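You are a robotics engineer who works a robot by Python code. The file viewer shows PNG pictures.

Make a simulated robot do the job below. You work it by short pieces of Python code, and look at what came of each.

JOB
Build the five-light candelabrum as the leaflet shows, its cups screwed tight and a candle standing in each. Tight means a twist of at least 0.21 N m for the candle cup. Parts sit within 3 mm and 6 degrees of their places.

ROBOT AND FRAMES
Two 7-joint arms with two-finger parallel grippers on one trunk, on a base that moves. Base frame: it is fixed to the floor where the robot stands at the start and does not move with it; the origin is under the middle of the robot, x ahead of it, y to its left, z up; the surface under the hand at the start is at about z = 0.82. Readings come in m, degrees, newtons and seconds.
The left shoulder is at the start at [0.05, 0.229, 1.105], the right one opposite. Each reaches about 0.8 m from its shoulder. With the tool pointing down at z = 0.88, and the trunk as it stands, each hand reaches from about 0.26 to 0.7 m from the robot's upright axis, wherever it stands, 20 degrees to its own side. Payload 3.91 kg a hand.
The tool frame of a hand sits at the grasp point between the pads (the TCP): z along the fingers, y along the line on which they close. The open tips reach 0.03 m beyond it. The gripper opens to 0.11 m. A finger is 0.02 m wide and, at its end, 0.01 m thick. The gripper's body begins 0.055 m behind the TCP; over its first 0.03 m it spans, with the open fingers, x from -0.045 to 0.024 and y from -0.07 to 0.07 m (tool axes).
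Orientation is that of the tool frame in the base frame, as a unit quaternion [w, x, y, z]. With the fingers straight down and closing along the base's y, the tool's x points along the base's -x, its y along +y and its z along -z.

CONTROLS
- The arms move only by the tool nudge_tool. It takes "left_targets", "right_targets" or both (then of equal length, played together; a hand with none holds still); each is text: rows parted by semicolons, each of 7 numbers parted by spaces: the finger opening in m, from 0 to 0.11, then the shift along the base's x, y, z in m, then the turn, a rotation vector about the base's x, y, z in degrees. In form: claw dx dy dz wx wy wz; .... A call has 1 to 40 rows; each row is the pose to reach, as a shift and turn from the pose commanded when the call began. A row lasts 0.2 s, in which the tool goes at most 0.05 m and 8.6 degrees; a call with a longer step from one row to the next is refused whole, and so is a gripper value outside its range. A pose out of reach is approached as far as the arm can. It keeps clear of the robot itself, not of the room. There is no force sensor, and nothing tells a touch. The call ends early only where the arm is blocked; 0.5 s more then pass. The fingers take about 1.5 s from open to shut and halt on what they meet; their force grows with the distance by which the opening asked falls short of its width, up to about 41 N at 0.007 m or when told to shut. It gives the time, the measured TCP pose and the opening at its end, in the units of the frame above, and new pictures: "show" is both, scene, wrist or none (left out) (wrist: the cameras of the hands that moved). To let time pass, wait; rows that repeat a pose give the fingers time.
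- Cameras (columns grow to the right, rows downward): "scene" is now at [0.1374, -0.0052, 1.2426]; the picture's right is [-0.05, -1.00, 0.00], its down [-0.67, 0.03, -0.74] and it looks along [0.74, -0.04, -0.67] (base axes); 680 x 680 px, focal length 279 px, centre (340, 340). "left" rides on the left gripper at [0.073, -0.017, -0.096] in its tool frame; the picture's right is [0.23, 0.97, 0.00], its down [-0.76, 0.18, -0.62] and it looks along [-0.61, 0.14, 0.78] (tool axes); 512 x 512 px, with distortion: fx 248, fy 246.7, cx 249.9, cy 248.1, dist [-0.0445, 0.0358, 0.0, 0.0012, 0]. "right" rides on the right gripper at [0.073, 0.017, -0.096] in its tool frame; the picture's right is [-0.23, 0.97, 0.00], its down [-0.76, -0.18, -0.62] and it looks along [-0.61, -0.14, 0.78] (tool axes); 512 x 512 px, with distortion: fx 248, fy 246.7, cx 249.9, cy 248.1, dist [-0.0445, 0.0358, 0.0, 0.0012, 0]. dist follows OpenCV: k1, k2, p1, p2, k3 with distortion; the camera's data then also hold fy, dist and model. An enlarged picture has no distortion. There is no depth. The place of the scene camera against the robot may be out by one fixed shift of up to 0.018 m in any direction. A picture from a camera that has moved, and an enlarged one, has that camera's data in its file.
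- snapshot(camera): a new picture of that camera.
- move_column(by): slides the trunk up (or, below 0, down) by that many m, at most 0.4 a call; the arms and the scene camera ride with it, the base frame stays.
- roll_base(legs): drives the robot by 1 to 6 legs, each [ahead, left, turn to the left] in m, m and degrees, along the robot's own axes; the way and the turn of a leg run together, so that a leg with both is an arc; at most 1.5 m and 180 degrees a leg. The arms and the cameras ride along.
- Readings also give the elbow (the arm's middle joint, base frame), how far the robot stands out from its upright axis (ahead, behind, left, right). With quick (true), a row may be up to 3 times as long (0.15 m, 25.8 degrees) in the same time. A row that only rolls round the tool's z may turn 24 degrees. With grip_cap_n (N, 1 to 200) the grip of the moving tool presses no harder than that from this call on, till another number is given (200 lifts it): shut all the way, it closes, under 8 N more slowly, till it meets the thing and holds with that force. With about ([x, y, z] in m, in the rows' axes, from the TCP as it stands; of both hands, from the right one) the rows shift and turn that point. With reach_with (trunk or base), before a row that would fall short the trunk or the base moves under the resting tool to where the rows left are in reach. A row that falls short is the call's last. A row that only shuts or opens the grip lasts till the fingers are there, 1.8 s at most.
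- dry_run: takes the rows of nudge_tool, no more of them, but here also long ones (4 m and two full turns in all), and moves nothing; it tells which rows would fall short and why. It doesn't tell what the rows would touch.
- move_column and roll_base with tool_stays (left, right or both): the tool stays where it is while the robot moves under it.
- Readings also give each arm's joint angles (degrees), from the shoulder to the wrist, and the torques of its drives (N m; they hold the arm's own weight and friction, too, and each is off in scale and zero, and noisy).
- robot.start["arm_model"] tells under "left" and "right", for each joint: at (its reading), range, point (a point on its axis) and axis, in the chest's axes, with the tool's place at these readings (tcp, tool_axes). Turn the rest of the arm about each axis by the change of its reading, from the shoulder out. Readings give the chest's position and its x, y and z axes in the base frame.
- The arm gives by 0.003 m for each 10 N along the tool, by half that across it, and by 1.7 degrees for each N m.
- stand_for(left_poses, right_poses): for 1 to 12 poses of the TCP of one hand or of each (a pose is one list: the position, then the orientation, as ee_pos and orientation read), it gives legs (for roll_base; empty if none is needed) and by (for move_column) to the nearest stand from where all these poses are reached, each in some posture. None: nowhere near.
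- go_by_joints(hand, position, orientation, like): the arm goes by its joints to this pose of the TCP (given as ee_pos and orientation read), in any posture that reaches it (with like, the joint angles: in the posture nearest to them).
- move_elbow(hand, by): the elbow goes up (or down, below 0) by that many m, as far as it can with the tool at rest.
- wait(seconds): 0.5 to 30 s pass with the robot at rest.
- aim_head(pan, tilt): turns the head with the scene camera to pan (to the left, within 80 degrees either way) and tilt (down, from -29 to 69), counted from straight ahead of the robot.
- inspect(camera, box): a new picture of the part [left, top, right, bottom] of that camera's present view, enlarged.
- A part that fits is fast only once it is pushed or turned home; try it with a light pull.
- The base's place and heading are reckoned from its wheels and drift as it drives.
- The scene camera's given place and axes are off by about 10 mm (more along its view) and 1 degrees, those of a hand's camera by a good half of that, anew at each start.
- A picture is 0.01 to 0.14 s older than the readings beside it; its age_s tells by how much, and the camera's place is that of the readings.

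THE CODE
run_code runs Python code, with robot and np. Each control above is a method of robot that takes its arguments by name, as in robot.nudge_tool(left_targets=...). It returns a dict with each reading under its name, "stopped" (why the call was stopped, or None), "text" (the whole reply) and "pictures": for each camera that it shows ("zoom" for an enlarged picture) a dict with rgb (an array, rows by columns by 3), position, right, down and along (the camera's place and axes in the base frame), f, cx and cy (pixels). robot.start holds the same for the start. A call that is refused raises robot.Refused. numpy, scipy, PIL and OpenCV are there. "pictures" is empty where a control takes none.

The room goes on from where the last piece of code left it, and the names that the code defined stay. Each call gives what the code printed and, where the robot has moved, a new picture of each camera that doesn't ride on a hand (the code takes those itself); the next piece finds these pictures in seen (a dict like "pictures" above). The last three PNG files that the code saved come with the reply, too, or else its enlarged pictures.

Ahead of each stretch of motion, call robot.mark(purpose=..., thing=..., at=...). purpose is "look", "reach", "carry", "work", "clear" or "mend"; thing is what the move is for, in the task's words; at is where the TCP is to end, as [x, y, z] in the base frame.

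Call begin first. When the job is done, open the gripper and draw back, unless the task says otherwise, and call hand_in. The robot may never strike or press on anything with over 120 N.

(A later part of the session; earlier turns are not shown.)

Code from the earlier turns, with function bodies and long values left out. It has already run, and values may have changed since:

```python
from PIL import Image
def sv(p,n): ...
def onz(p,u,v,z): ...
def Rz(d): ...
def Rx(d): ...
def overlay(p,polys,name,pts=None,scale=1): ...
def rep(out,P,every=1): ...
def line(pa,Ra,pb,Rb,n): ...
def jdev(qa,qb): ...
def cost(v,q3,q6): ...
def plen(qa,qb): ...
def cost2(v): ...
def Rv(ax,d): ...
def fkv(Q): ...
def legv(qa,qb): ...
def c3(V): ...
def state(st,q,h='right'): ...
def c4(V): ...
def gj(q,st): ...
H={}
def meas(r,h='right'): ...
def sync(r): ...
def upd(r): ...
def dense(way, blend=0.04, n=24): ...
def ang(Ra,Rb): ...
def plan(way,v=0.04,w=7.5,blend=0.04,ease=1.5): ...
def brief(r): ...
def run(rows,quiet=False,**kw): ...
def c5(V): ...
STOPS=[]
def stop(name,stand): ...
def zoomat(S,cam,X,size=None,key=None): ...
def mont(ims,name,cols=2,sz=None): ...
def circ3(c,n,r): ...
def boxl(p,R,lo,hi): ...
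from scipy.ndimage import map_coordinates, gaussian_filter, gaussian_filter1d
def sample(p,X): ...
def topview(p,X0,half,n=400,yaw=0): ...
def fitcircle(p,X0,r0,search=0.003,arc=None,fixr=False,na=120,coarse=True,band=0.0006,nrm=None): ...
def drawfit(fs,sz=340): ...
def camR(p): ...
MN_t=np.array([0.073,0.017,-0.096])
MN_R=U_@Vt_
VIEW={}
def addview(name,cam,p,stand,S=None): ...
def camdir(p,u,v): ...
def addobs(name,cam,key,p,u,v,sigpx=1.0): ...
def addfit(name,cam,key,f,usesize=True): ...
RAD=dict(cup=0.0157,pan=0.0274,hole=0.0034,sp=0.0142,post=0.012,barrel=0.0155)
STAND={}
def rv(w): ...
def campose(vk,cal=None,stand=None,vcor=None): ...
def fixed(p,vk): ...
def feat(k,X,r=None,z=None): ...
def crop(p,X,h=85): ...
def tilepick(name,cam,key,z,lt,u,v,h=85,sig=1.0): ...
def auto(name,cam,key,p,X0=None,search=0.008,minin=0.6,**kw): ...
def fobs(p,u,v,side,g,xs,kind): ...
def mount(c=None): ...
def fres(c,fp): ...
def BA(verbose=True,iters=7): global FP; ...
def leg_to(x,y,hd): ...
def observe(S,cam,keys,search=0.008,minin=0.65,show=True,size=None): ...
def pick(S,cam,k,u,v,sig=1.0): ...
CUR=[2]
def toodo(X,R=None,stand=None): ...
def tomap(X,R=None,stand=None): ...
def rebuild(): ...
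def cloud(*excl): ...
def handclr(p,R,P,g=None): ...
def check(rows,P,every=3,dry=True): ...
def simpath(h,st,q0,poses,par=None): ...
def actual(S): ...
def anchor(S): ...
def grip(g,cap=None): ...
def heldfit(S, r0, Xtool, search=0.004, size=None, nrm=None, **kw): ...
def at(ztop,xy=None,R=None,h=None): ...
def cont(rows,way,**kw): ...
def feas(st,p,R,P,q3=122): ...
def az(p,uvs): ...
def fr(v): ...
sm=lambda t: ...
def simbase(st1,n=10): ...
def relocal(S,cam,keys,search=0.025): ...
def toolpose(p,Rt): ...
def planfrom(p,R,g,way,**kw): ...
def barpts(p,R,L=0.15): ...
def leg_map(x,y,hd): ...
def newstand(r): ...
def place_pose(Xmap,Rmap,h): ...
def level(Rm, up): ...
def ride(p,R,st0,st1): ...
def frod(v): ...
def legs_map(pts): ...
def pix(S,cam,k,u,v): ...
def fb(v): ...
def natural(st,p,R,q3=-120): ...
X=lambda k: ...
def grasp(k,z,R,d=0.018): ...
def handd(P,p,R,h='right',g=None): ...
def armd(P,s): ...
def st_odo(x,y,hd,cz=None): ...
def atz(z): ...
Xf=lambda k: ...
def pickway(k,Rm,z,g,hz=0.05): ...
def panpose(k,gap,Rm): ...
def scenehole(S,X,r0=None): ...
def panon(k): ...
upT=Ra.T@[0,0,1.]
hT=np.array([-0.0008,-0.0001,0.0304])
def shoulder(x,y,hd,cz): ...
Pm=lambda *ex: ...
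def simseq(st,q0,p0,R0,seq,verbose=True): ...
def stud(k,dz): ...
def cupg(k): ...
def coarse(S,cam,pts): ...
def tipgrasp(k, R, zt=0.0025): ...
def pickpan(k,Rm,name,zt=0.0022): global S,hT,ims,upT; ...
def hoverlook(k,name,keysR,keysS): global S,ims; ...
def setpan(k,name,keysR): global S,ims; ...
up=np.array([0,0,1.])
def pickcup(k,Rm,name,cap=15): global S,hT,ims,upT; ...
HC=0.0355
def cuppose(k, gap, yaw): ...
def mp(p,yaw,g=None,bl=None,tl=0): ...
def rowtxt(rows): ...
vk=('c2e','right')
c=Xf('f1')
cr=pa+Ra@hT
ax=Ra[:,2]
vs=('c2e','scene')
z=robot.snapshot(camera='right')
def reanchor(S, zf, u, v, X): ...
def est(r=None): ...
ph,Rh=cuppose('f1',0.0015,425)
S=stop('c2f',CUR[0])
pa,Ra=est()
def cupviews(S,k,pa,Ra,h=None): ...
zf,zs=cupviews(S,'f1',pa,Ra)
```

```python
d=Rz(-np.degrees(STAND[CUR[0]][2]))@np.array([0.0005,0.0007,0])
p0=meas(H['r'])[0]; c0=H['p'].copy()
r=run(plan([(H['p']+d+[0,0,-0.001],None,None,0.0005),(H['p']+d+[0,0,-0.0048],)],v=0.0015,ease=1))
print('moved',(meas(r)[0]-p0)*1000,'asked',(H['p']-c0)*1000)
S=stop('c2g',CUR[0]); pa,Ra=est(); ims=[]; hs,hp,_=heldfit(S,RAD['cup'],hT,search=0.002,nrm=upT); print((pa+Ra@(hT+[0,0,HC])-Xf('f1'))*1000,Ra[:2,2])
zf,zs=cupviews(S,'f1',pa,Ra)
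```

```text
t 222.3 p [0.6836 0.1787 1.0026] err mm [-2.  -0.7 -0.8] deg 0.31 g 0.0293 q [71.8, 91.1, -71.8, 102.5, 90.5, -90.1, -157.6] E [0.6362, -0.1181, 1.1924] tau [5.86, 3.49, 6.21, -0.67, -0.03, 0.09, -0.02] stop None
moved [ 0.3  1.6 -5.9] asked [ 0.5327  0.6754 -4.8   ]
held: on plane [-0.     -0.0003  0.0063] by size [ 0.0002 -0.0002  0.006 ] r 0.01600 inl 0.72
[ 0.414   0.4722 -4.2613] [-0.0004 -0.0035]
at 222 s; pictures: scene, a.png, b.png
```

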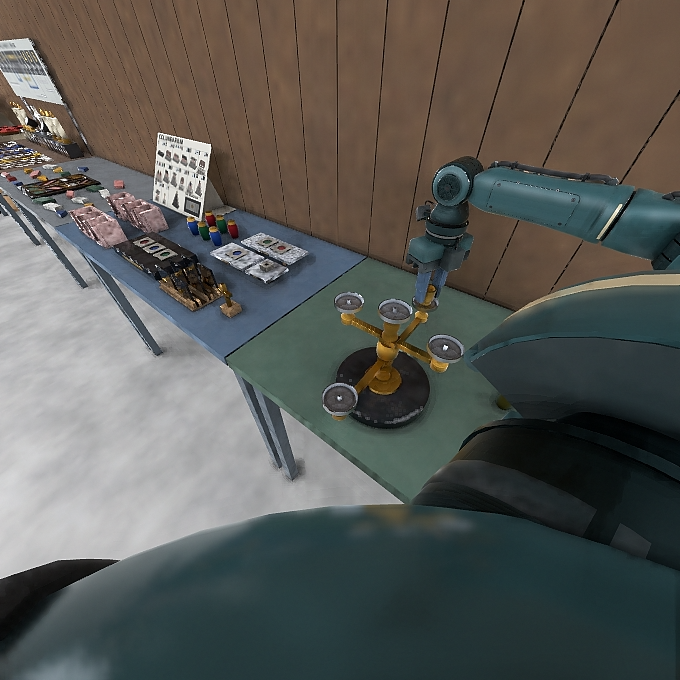

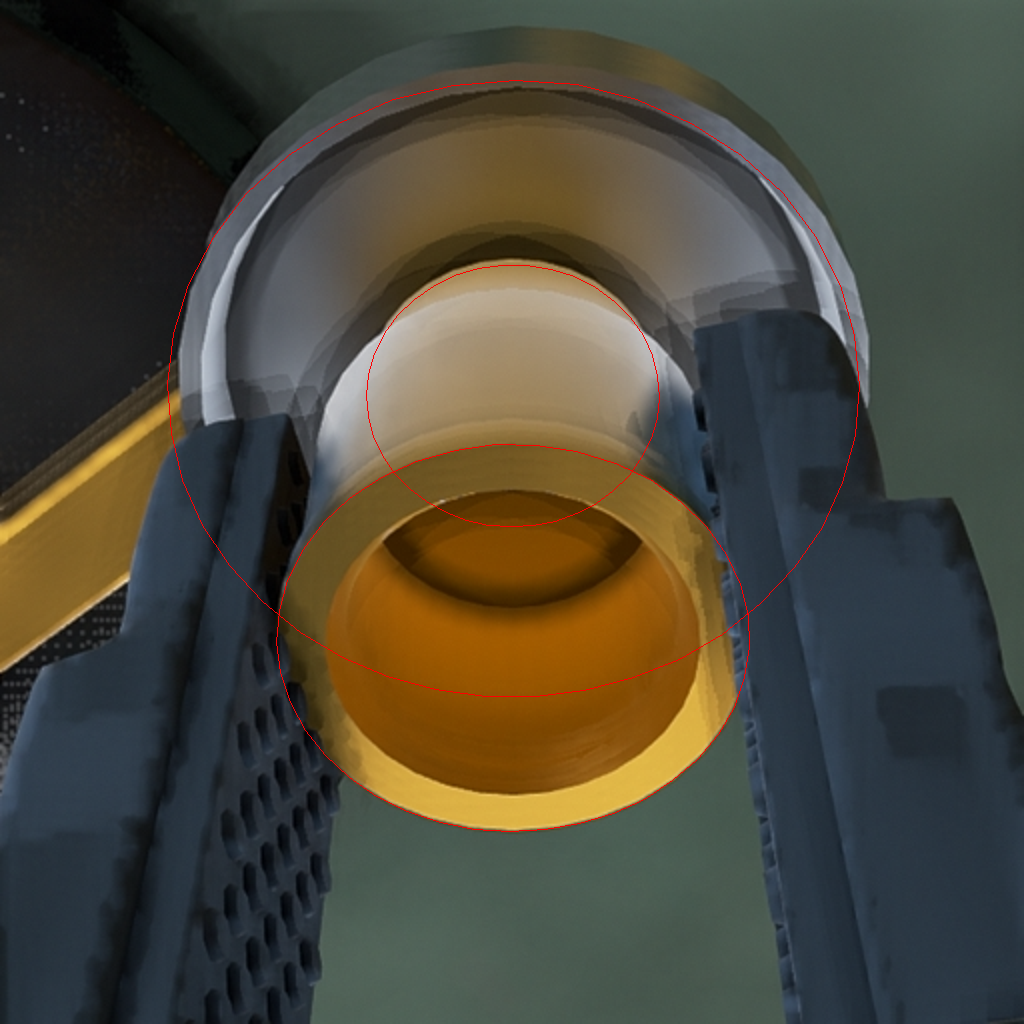

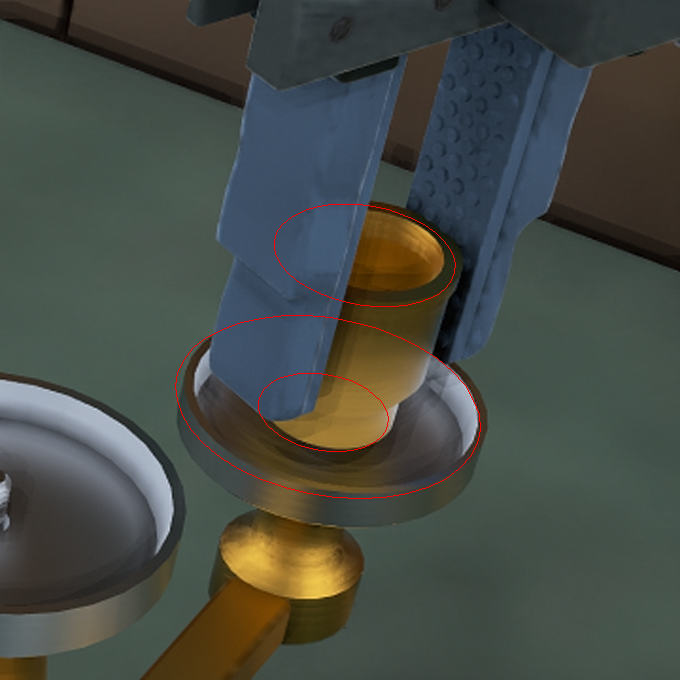

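```python
def rollrows(deg,dz=0.0,g=None,step=23.5,p0=None,R0=None,ease=True):
    p0=H['p'] if p0 is None else p0; R0=H['R'] if R0 is None else R0; g=H['g'] if g is None else g
    n=int(np.ceil(abs(deg)/step+(1 if ease else 0))); w=np.ones(n)
    if ease and n>2: w[0]=w[-1]=0.5
    f=np.cumsum(w)/w.sum()
    return [(p0+np.array([0,0,dz*t]),Rz(deg*t)@R0,g) for t in f]
def cupz(S,k,z0,show=True):
    # height of the cup's rim above the stud tip as seen by the scene camera (axis taken as known)
    vs=(S['name'],'scene')
    if vs not in VIEW: addview(S['name'],'scene',S['scene'],S['stand'],S)
    c=Xf(k); zs=fixed(zoomat({'scene':fixed(S['scene'],vs),'z':{}},'scene',c+[0,0,0.012],size=70),vs)
    return zs
zs0=cupz(S,'f1',0); sv(zs0,'a.png')
robot.mark(purpose='work',thing='screw the candle cup on',at=[float(v) for v in H['p']])
rows=rollrows(-(163-H['q'][6]),dz=-0.0009); print(len(rows))
try: r=run(rows,grip_cap_n=8)
except robot.Refused as e: print(e); r=run(rows,grip_cap_n=8,quick=True)
S=stop('c2h',CUR[0]); pa,Ra=est(); ims=[]; hs,hp,_=heldfit(S,RAD['cup'],hT,search=0.002,nrm=upT); print((pa+Ra@(hT+[0,0,HC])-Xf('f1'))*1000,Ra[:2,2])
zs1=cupz(S,'f1',0); sv(zs1,'b.png'); sv(S['right'],'c.png')
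```

```text
15
t 225.6 p [0.6842 0.1783 1.0018] err mm [-1.4 -1.1 -0.7] deg 0.36 g 0.0293 q [60.0, 91.2, -60.4, 102.5, 90.5, -89.9, 162.7] E [0.6339, -0.1181, 1.1938] tau [5.33, 4.96, 6.35, -0.09, 0.08, 0.12, 0.12] stop None
held: on plane [-0.0002 -0.0002  0.0063] by size [-0.0001 -0.0002  0.0062] r 0.01598 inl 0.73
[ 1.0364 -0.1605 -5.0601] [-0.0006 -0.0051]
at 226 s; pictures: scene, a.png, b.png, c.png
```

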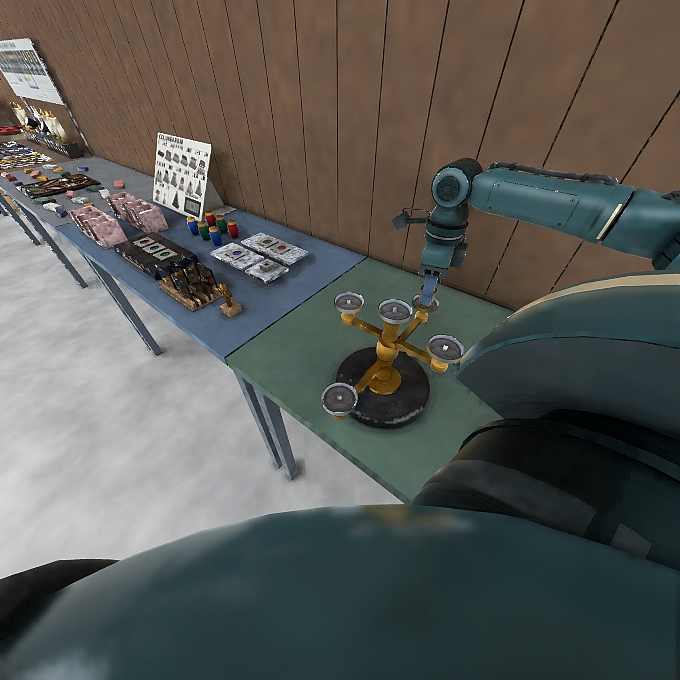

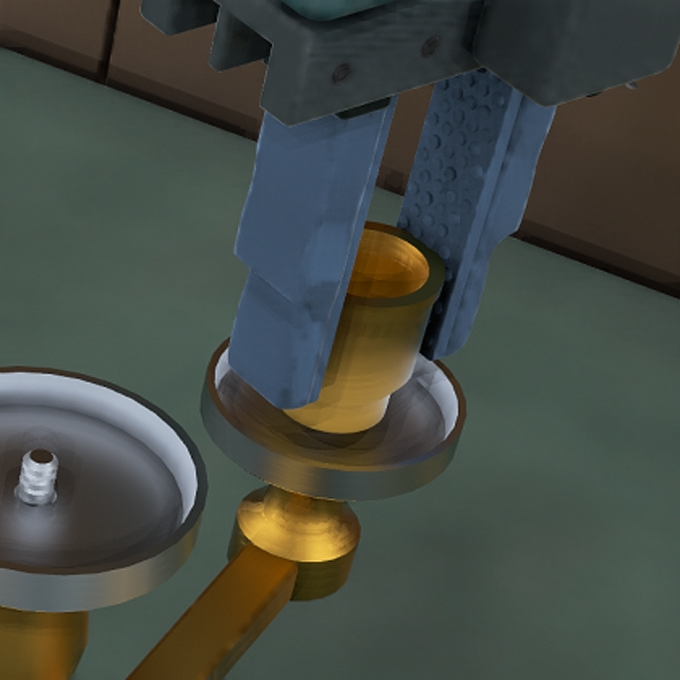

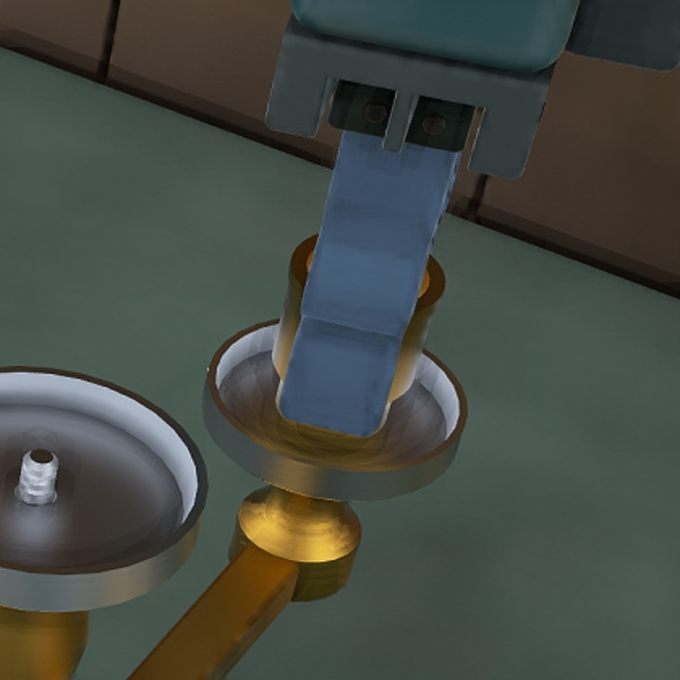

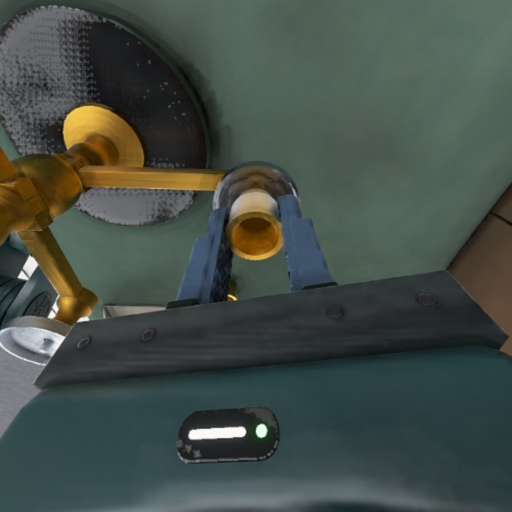

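```python
def rimz(S,k,r0,z0,arc=None,search=0.003):
    vs=(S['name'],'scene')
    if vs not in VIEW: addview(S['name'],'scene',S['scene'],S['stand'],S)
    c=Xf(k); zs=S.get('zs')
    if zs is None: zs=S['zs']=fixed(zoomat({'scene':fixed(S['scene'],vs),'z':{}},'scene',c+[0,0,0.012],size=113),vs)
    f=fitcircle(zs,c+[0,0,z0],r0,search=search,fixr=True,arc=arc); ims.append(drawfit(f,250))
    o=zs['position']; d=f['c']-o; t=((c-o)[:2]@d[:2])/(d[:2]@d[:2]); P_=o+t*d
    return P_[2]-c[2],np.linalg.norm((P_-c)[:2]),f['inl']
r=grip(0.037); S=stop('c2i',CUR[0]); ims=[]; h1=heldfit(S,RAD['cup'],hT,search=0.002,nrm=upT)
r=run(rollrows(H['q'][6]+163))
S=stop('c2j',CUR[0]); h2=heldfit(S,RAD['cup'],hT,search=0.002,nrm=upT)
print('cup',rimz(S,'f1',0.016,0.0325),'pan',rimz(S,'f1',0.028,-0.002)); mont(ims,'a.png',5,250); sv(cupz(S,'f1',0),'b.png')
```

```text
t 226.2 p [0.6841 0.1783 1.0017] err mm [-1.5 -1.1 -0.8] deg 0.36 g 0.0374 q [60.0, 91.2, -60.4, 102.5, 90.5, -89.9, 162.8] E [0.6339, -0.1181, 1.1938] tau [6.05, 5.91, 6.48, -0.18, -0.06, -0.03, 0.02] stop None
held: on plane [-0.0003 -0.0001  0.0063] by size [-0.0002 -0.0001  0.0061] r 0.01599 inl 0.94
t 229.6 p [0.684  0.1788 1.0022] err mm [-1.6 -0.6 -0.3] deg 0.19 g 0.0374 q [50.9, 91.4, -51.4, 102.7, 90.5, -89.4, -163.0] E [0.6331, -0.1189, 1.1942] tau [5.37, 7.86, 5.73, -0.01, -0.07, 0.09, 0.12] stop None
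held: on plane [-0.0008  0.0004  0.0063] by size [-0.001   0.0003  0.0065] r 0.01593 inl 0.91
cup (np.float64(0.030815515426297013), np.float64(0.0009688876488851128), 0.6166666666666667) pan (np.float64(-0.0004898785724160026), np.float64(0.0014273961676926758), 0.7416666666666667)
at 230 s; pictures: scene, a.png, b.png
```

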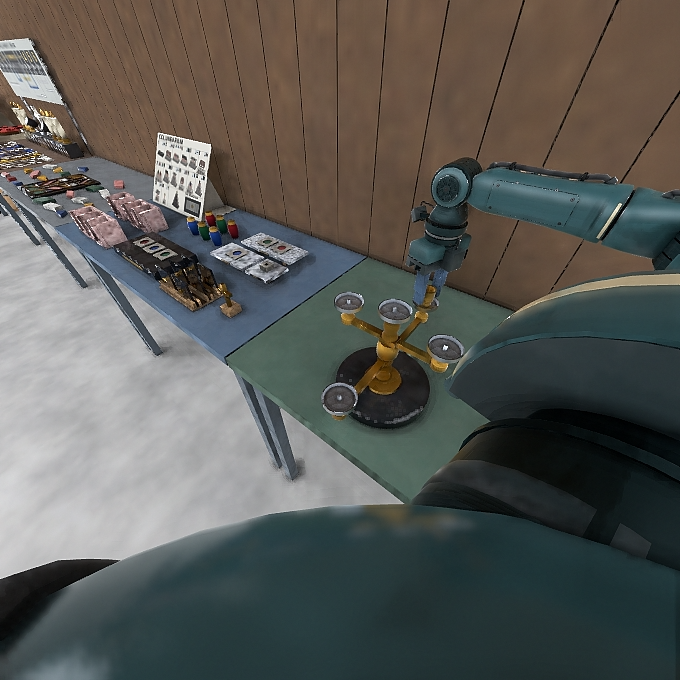

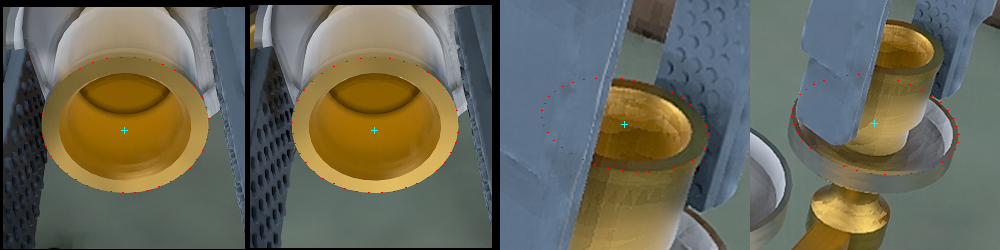

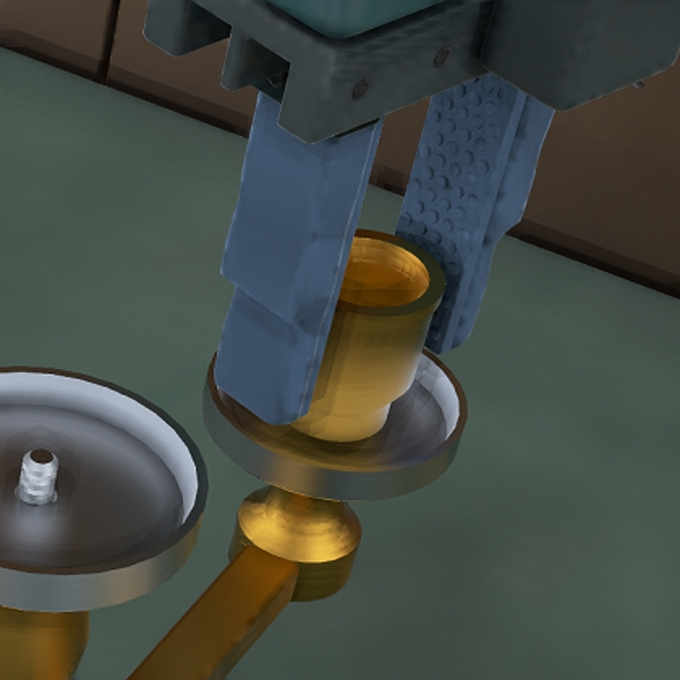

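```python
p1=H['p']+H['R']@np.array([-0.0006,0.0003,0]); 
r=run([(p1,H['R'],0.0)],grip_cap_n=8)
r=run(rollrows(-(163-H['q'][6]),dz=-0.001))
S=stop('c2k',CUR[0]); ims=[]; h2=heldfit(S,RAD['cup'],hT,search=0.002,nrm=upT)
print('cup',rimz(S,'f1',0.016,0.030),'pan',rimz(S,'f1',0.028,-0.001)); mont(ims,'a.png',5,250); sv(cupz(S,'f1',0),'b.png')
```

```text
t 230.6 p [0.6841 0.1785 1.0021] err mm [-1.6 -0.2 -0.4] deg 0.25 g 0.0296 q [50.9, 91.3, -51.4, 102.4, 90.8, -89.7, -163.2] E [0.6382, -0.119, 1.196] tau [5.46, 8.07, 5.85, -0.5, -0.27, -0.14, 0.04] stop None
t 234.0 p [0.6841 0.1772 1.0014] err mm [-1.6 -1.5 -0.1] deg 0.23 g 0.0294 q [43.5, 91.8, -44.6, 102.6, 91.1, -88.8, 163.0] E [0.6353, -0.1194, 1.195] tau [5.79, 7.9, 6.23, -0.1, -0.05, -0.04, 0.13] stop None
held: on plane [-0.0001 -0.0002  0.0063] by size [-0.0001 -0.0002  0.0063] r 0.01596 inl 0.77
cup (np.float64(0.029315893721523656), np.float64(0.0020067954673153076), 0.49166666666666664) pan (np.float64(-0.0008431145959559849), np.float64(0.0023521327647626033), 0.725)
at 234 s; pictures: scene, a.png, b.png
```

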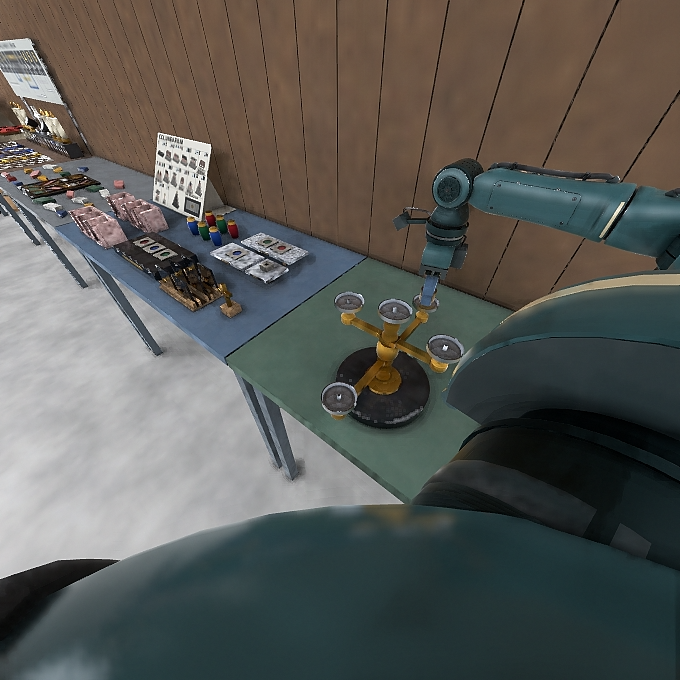

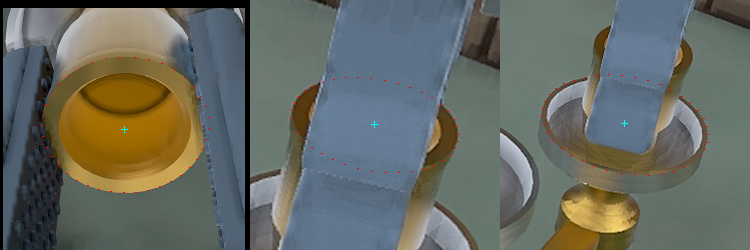

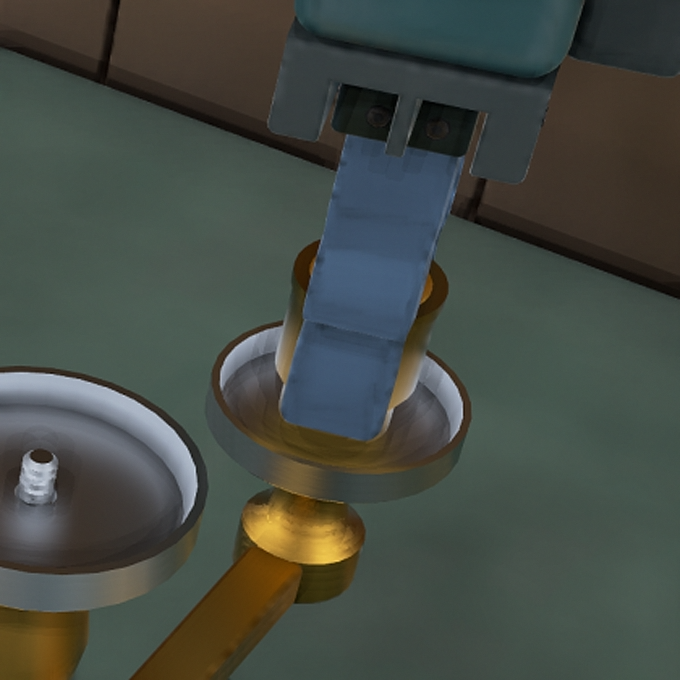

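```python
def stroke(k,name,cap=8,dz=-0.001,deg=None,z0=0.029):
    global S,ims
    ims=[]
    grip(0.037); run(rollrows(H['q'][6]+163),quiet=True)
    S=stop(name+'o',CUR[0]); hs,hp,_=heldfit(S,RAD['cup'],hT,search=0.0025,nrm=upT)
    a,b=rimz(S,k,0.016,z0),rimz(S,k,0.028,-0.001); print('open: cup-pan %.4f'%(a[0]-b[0]),np.round(a,4),np.round(b,4))
    e=(hs+hp)/2; p1=H['p']+H['R']@np.array([e[0],e[1]+0.0002,0])*0.6
    run([(p1,H['R'],0.0)],grip_cap_n=cap)
    run(rollrows(-(163-H['q'][6]) if deg is None else -deg,dz=dz))
    S=stop(name,CUR[0]); heldfit(S,RAD['cup'],hT,search=0.002,nrm=upT)
    a,b=rimz(S,k,0.016,z0),rimz(S,k,0.028,-0.001); print('shut: cup-pan %.4f'%(a[0]-b[0]),np.round(a,4),np.round(b,4))
    mont(ims,'a.png',6,250); sv(cupz(S,k,0),'b.png')
stroke('f1','c2l')
```

```text
t 234.6 p [0.684  0.1772 1.0014] err mm [-1.7 -1.5 -0.1] deg 0.23 g 0.0374 q [43.5, 91.8, -44.6, 102.6, 91.1, -88.8, 163.1] E [0.6353, -0.1194, 1.195] tau [6.07, 8.3, 6.15, -0.47, -0.04, 0.03, 0.01] stop None
held: on plane [-0.0005 -0.      0.0063] by size [-0.0005 -0.      0.0063] r 0.01596 inl 0.99
open: cup-pan 0.0303 [0.0296 0.002  0.6417] [-0.0007  0.0023  0.6833]
t 239.1 p [0.684  0.1775 1.0011] err mm [-1.6 -0.9 -0.4] deg 0.23 g 0.0296 q [38.2, 91.9, -39.6, 102.6, 91.3, -88.6, -163.1] E [0.6357, -0.1178, 1.1997] tau [5.81, 9.25, 6.14, -0.43, 0.01, -0.02, 0.04] stop None
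t 242.6 p [0.6836 0.1771 1.    ] err mm [-2.  -1.3 -0.5] deg 0.26 g 0.0295 q [33.6, 92.3, -35.4, 102.6, 91.5, -88.1, 163.1] E [0.6346, -0.1197, 1.2011] tau [5.62, 10.1, 5.79, -0.18, -0.02, 0.03, 0.06] stop None
held: on plane [-0.0007 -0.0002  0.0063] by size [-0.0005 -0.0002  0.0061] r 0.01599 inl 0.76
shut: cup-pan 0.0294 [0.0284 0.0026 0.575 ] [-0.0009  0.003   0.7667]
at 243 s; pictures: scene, a.png, b.png
```

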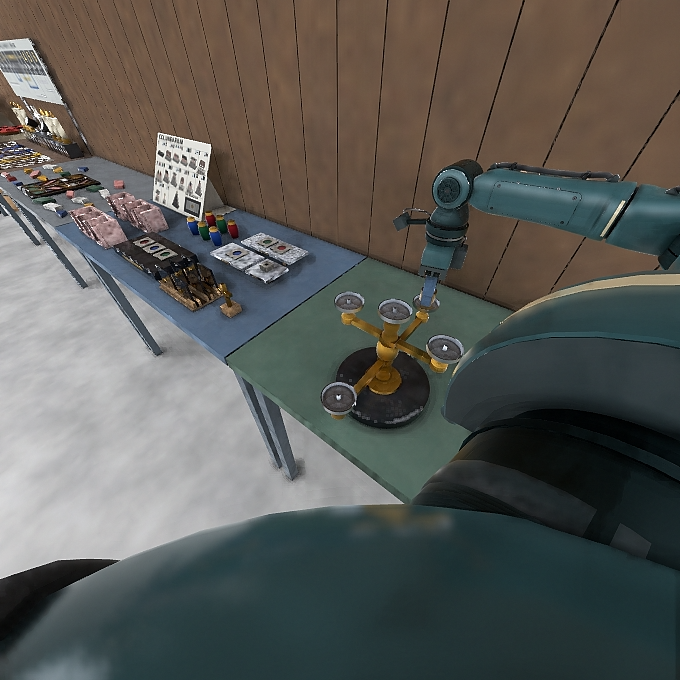

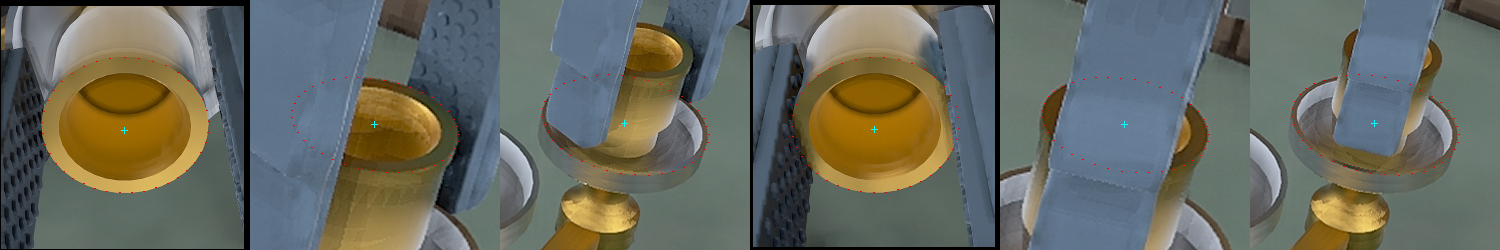

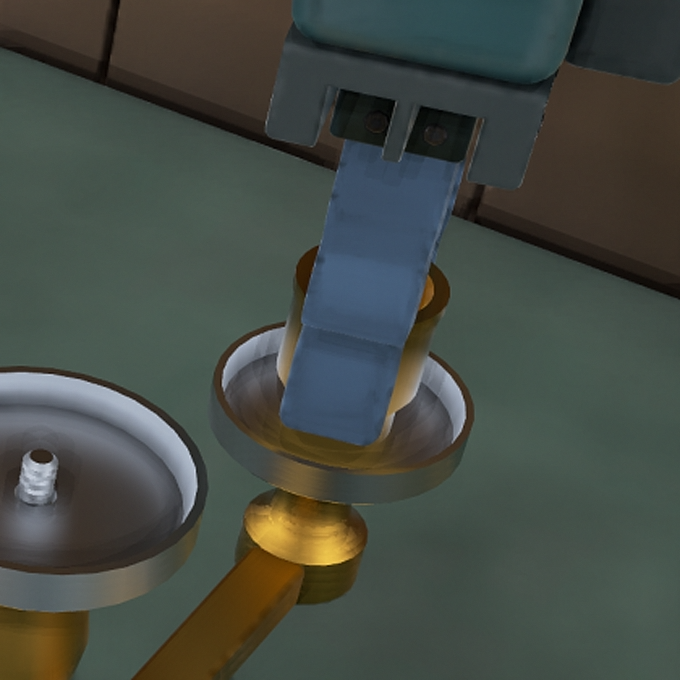

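```python
stroke('f1','c2m',z0=0.028,dz=-0.0007)
```

```text
t 243.1 p [0.6836 0.177  1.    ] err mm [-2.  -1.4 -0.5] deg 0.26 g 0.0373 q [33.6, 92.3, -35.4, 102.6, 91.5, -88.1, 163.1] E [0.6346, -0.1197, 1.2011] tau [5.86, 9.79, 6.09, -0.4, -0.05, 0.01, 0.02] stop None
held: on plane [-0.001  -0.0002  0.0063] by size [-0.001  -0.0002  0.0063] r 0.01596 inl 0.99
open: cup-pan 0.0292 [0.0283 0.0009 0.4   ] [-0.0009  0.0029  0.7417]
t 247.6 p [0.6834 0.1768 1.0001] err mm [-2.  -1.  -0.4] deg 0.46 g 0.0294 q [30.9, 92.4, -32.8, 102.6, 91.7, -88.0, -163.1] E [0.6374, -0.1158, 1.2021] tau [5.52, 9.97, 5.94, -0.55, 0.11, 0.11, -0.01] stop None
t 251.1 p [0.6826 0.1766 0.9983] err mm [-2.8 -1.2 -1.5] deg 0.37 g 0.0311 q [27.8, 92.7, -30.2, 102.7, 91.8, -87.6, 163.1] E [0.6357, -0.117, 1.2033] tau [5.79, 10.62, 5.95, -0.52, -0.07, 0.06, 0.2] stop None
held: on plane [-0.002  -0.0002  0.0063] by size [0.0004 0.0003 0.003 ] r 0.01646 inl 0.45
shut: cup-pan 0.0290 [0.0273 0.0012 0.45  ] [-0.0017  0.0029  0.3667]
at 251 s; pictures: scene, a.png, b.png
```

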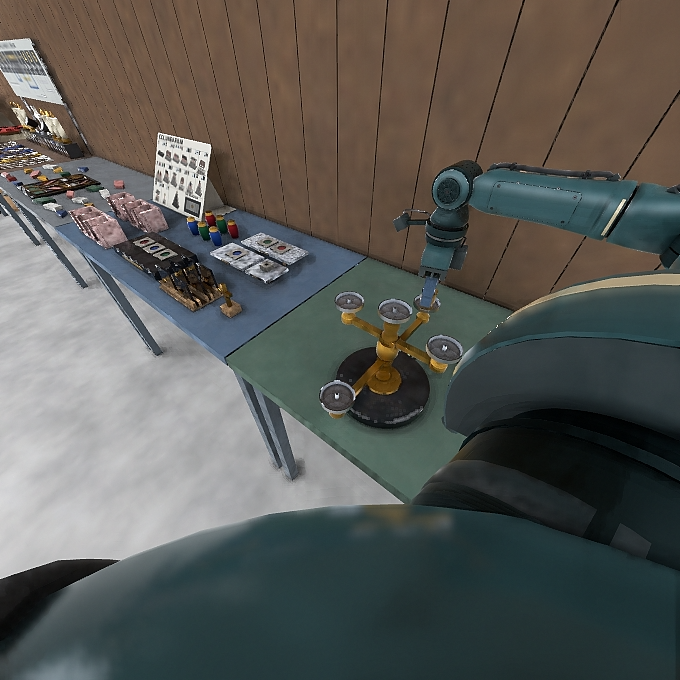

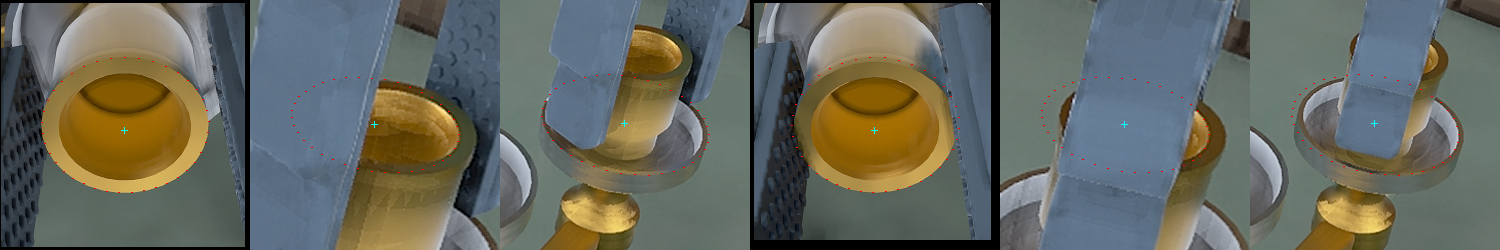

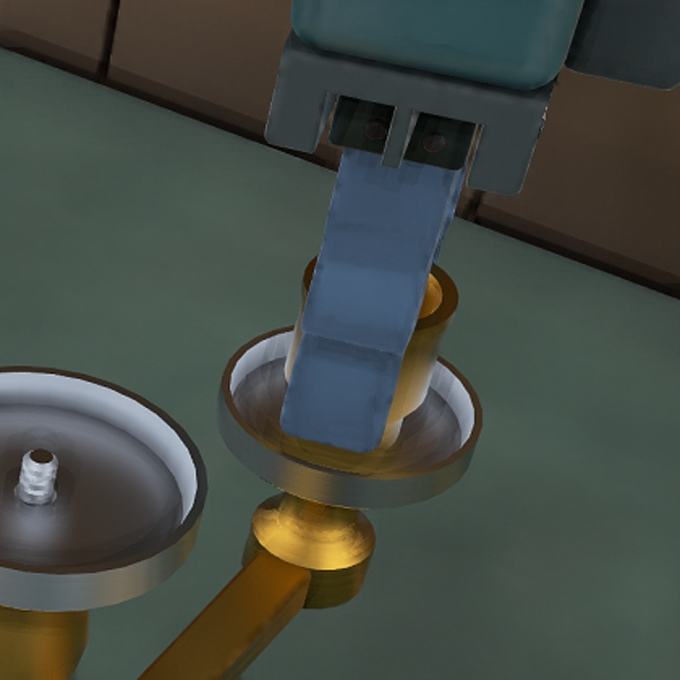

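```python
ims=[]; hs,hp,_=heldfit(S,RAD['cup'],[-0.003,-0.0002,0.0063],search=0.003,nrm=upT)
observe(S,'scene',['n1','n2','f2','rod'])
mont(ims,'a.png',5,250)
print(H['r']['right_joint torques'],[ (s['name'],s['r']['right_joint torques'][6]) for s in STOPS[-14:]])
```

```text
held: on plane [-0.0024 -0.0003  0.0063] by size [-0.0021 -0.0002  0.0059] r 0.01602 inl 0.83
[5.79, 10.62, 5.95, -0.52, -0.07, 0.06, 0.2] [('c2b', 0.1), ('c2c', 0.14), ('c2d', 0.07), ('c2e', 0.04), ('c2f', -0.01), ('c2g', -0.02), ('c2h', 0.12), ('c2i', 0.02), ('c2j', 0.12), ('c2k', 0.13), ('c2lo', 0.03), ('c2l', 0.06), ('c2mo', 0.01), ('c2m', 0.2)]
at 251 s; pictures: a.png
```

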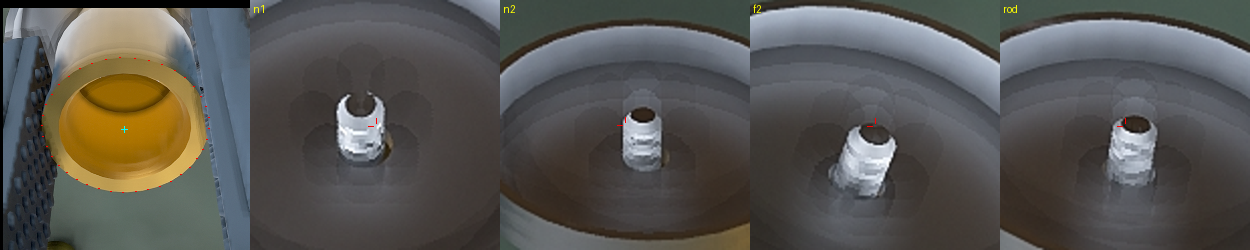

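```python
e=(hs+hp)/2; p1=H['p']+H['R']@np.array([e[0],e[1]+0.0002,0])*0.85
grip(0.039)
rows=rollrows(70); rows=[(H['p']+(p1-H['p'])*min(1,(i+1)/2),R_,g_) for i,(p_,R_,g_) in enumerate(rows)]
try: r=run(rows)
except robot.Refused as ex: print(ex); r=run(rows,quick=True)
S=stop('c2n',CUR[0]); ims=[]; hs,hp,_=heldfit(S,RAD['cup'],hT,search=0.003,nrm=upT); e=(hs+hp)/2
p1=H['p']+H['R']@np.array([e[0],e[1]+0.0002,0])*0.7
r=run([(p1,H['R'],0.0)],grip_cap_n=30)
def tau7(n=2): 
    v=[H['r']['right_joint torques'][6]]+[robot.wait(seconds=0.5)['right_joint torques'][6] for i in range(n-1)]; return float(np.mean(v))
q0=H['q'][6]; print('zero',tau7(1))
r=run(rollrows(-8,step=4,ease=False)); print('8 deg: dq',H['q'][6]-q0,'tau',tau7(2))
```

```text
t 252.2 p [0.683  0.1767 0.9983] err mm [-2.4 -1.1 -1.5] deg 0.36 g 0.039 q [27.8, 92.7, -30.2, 102.7, 91.8, -87.6, 163.1] E [0.6357, -0.117, 1.2033] tau [6.1, 9.92, 6.11, -0.55, -0.01, 0.03, 0.1] stop None
t 253.4 p [0.6842 0.1751 0.9996] err mm [-1.6 -0.8 -0.2] deg 0.38 g 0.039 q [27.4, 93.8, -30.4, 103.4, 92.2, -86.3, 93.2] E [0.6316, -0.1224, 1.2072] tau [5.57, 10.93, 5.72, -0.26, -0.01, 0.07, 0.01] stop None
held: on plane [-0.0006 -0.0002  0.0063] by size [-0.0007 -0.0002  0.0064] r 0.01595 inl 0.98
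t 254.6 p [0.6842 0.1751 0.9996] err mm [-2.  -0.8 -0.2] deg 0.38 g 0.0305 q [27.4, 93.8, -30.4, 103.4, 92.2, -86.3, 93.1] E [0.6316, -0.1224, 1.2072] tau [5.79, 10.26, 6.02, -0.33, 0.02, 0.03, 0.04] stop None
zero 0.04
t 255.3 p [0.6841 0.1747 0.9995] err mm [-2.1 -1.2 -0.3] deg 0.63 g 0.0305 q [27.3, 93.8, -30.4, 103.4, 92.2, -86.4, 100.9] E [0.6316, -0.1224, 1.2072] tau [5.5, 10.83, 5.86, -0.6, 0.03, 0.16, 0.28] stop None
8 deg: dq 7.800000000000011 tau 0.20500000000000002
at 256 s; pictures: scene, 937_zoom.png
```

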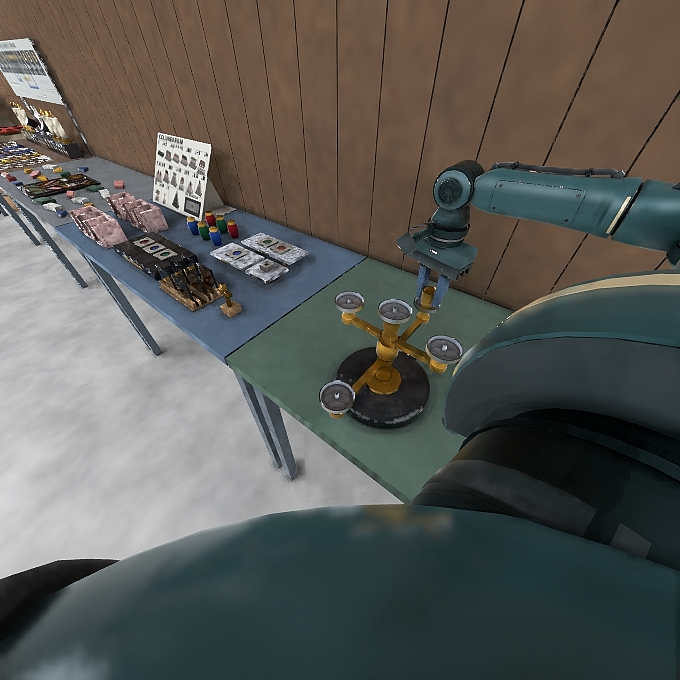

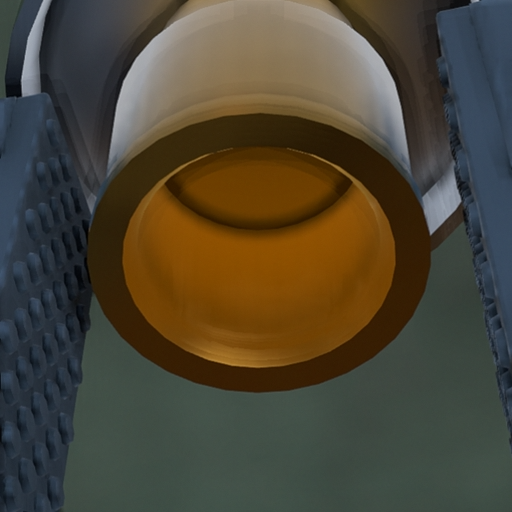

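```python
def zcup():
    t,M=mount(); Rt=np.eye(3); pf=toolpose(robot.snapshot(camera='right')['pictures']['right'],Rt)
    return toolpose(zoomat({'right':pf,'z':{}},'right',np.array(hT),size=86),Rt)
za=zcup()
r=run(rollrows(-10,step=5,ease=False)); print('18 deg: dq',H['q'][6]-q0,'tau',r['right_joint torques'][6])
zb=zcup()
Image.fromarray(np.hstack([za['rgb'],zb['rgb']])).save('a.png')
```

```text
t 256.8 p [0.6837 0.175  0.9996] err mm [-2.5 -0.9 -0.2] deg 0.35 g 0.0292 q [27.2, 93.7, -30.2, 103.4, 92.1, -86.6, 111.2] E [0.6316, -0.1224, 1.2072] tau [5.6, 10.73, 5.97, -0.59, -0.04, 0.03, 0.1] stop None
18 deg: dq 18.10000000000001 tau 0.1
at 257 s; pictures: scene, a.png
```

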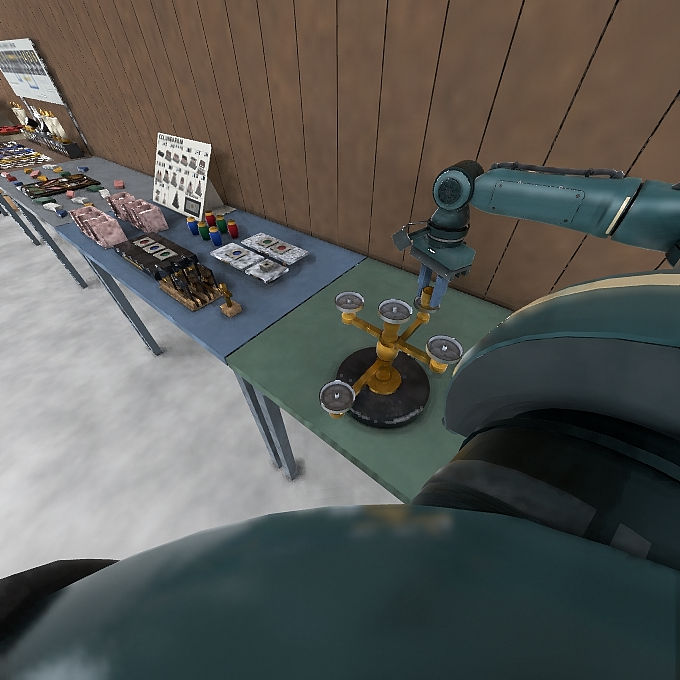

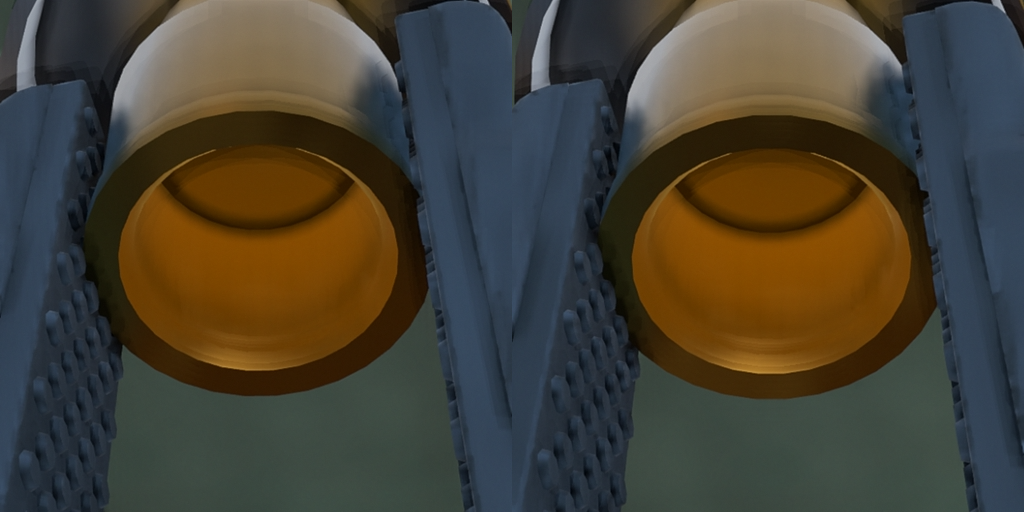

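```python
def facets(zf,X,r0=None,nrm=np.array([0,0,-1.]),show=False):
    r0=r0 or RAD['cup']
    f=fitcircle(zf,X,r0,search=0.003,nrm=nrm); E1,E2=f['E']; c=f['c']; r=f['r']
    A=np.radians(np.r_[np.arange(-62,62,0.5),np.arange(118,242,0.5)]); U=np.outer(np.cos(A),E1)+np.outer(np.sin(A),E2)
    px=np.linalg.norm(c-zf['position'])/zf['f']; ds=np.arange(-5*px,5*px,px/6)
    I=sample(zf,c+U[:,None,:]*(r+ds)[None,:,None]); g=np.linalg.norm(gaussian_filter1d(I,5,axis=1,order=1),axis=-1)**4
    e=(g*ds).sum(1)/g.sum(1); h=len(A)//2
    e=np.r_[e[:h]-gaussian_filter1d(e[:h],16),e[h:]-gaussian_filter1d(e[h:],16)]; e=np.clip(e,-1e-4,1e-4)
    sp={N:np.mean(e*np.exp(1j*N*A)) for N in range(12,66)}
    N=max(sp,key=lambda n:abs(sp[n])); 
    if show: print([(n,round(abs(sp[n])*1e6,1)) for n in sorted(sp,key=lambda n:-abs(sp[n]))[:4]])
    return sp
for z_ in (za,zb):
    sp=facets(z_,np.array(hT),show=True); print({N:round(np.degrees(np.angle(sp[N]))/N,2) for N in (24,28,32,36)})
```

```text
[(32, np.float64(15.4)), (34, np.float64(7.0)), (36, np.float64(5.4)), (30, np.float64(5.4))]
{24: np.float64(-2.29), 28: np.float64(-1.05), 32: np.float64(5.24), 36: np.float64(-0.58)}
[(32, np.float64(14.3)), (30, np.float64(6.3)), (34, np.float64(6.2)), (64, np.float64(4.8))]
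{24: np.float64(-6.14), 28: np.float64(-0.71), 32: np.float64(4.45), 36: np.float64(-1.35)}
at 257 s; pictures: none, as the robot has not moved
```

```python
r=run(rollrows(-5.5,step=6,ease=False)); print('dq',H['q'][6]-q0,'tau',r['right_joint torques'][6])
zc_=zcup(); sp=facets(zc_,np.array(hT),show=True); print(np.degrees(np.angle(sp[32]))/32)
S=stop('c2p',CUR[0]); ims=[]; observe(S,'scene',['n1','n2','f2','rod'])
a,b=rimz(S,'f1',0.016,0.028,search=0.007),rimz(S,'f1',0.028,-0.001,search=0.007); print('cup-pan %.4f'%(a[0]-b[0]),np.round(a,4),np.round(b,4))
mont(ims,'a.png',6,250); sv(cupz(S,'f1',0),'b.png')
```

```text
t 257.4 p [0.683  0.1747 0.9999] err mm [-3.2 -1.2  0.1] deg 1.04 g 0.0292 q [27.2, 93.6, -30.2, 103.3, 92.1, -86.7, 115.9] E [0.6334, -0.1221, 1.2073] tau [5.8, 10.47, 6.58, -1.54, -0.29, 0.51, 0.58] stop None
dq 22.80000000000001 tau 0.58
[(32, np.float64(16.0)), (30, np.float64(6.1)), (34, np.float64(5.9)), (36, np.float64(4.5))]
5.420413312920927
cup-pan 0.0292 [0.0276 0.0057 0.55  ] [-0.0015  0.006   0.7417]
at 257 s; pictures: scene, a.png, b.png
```

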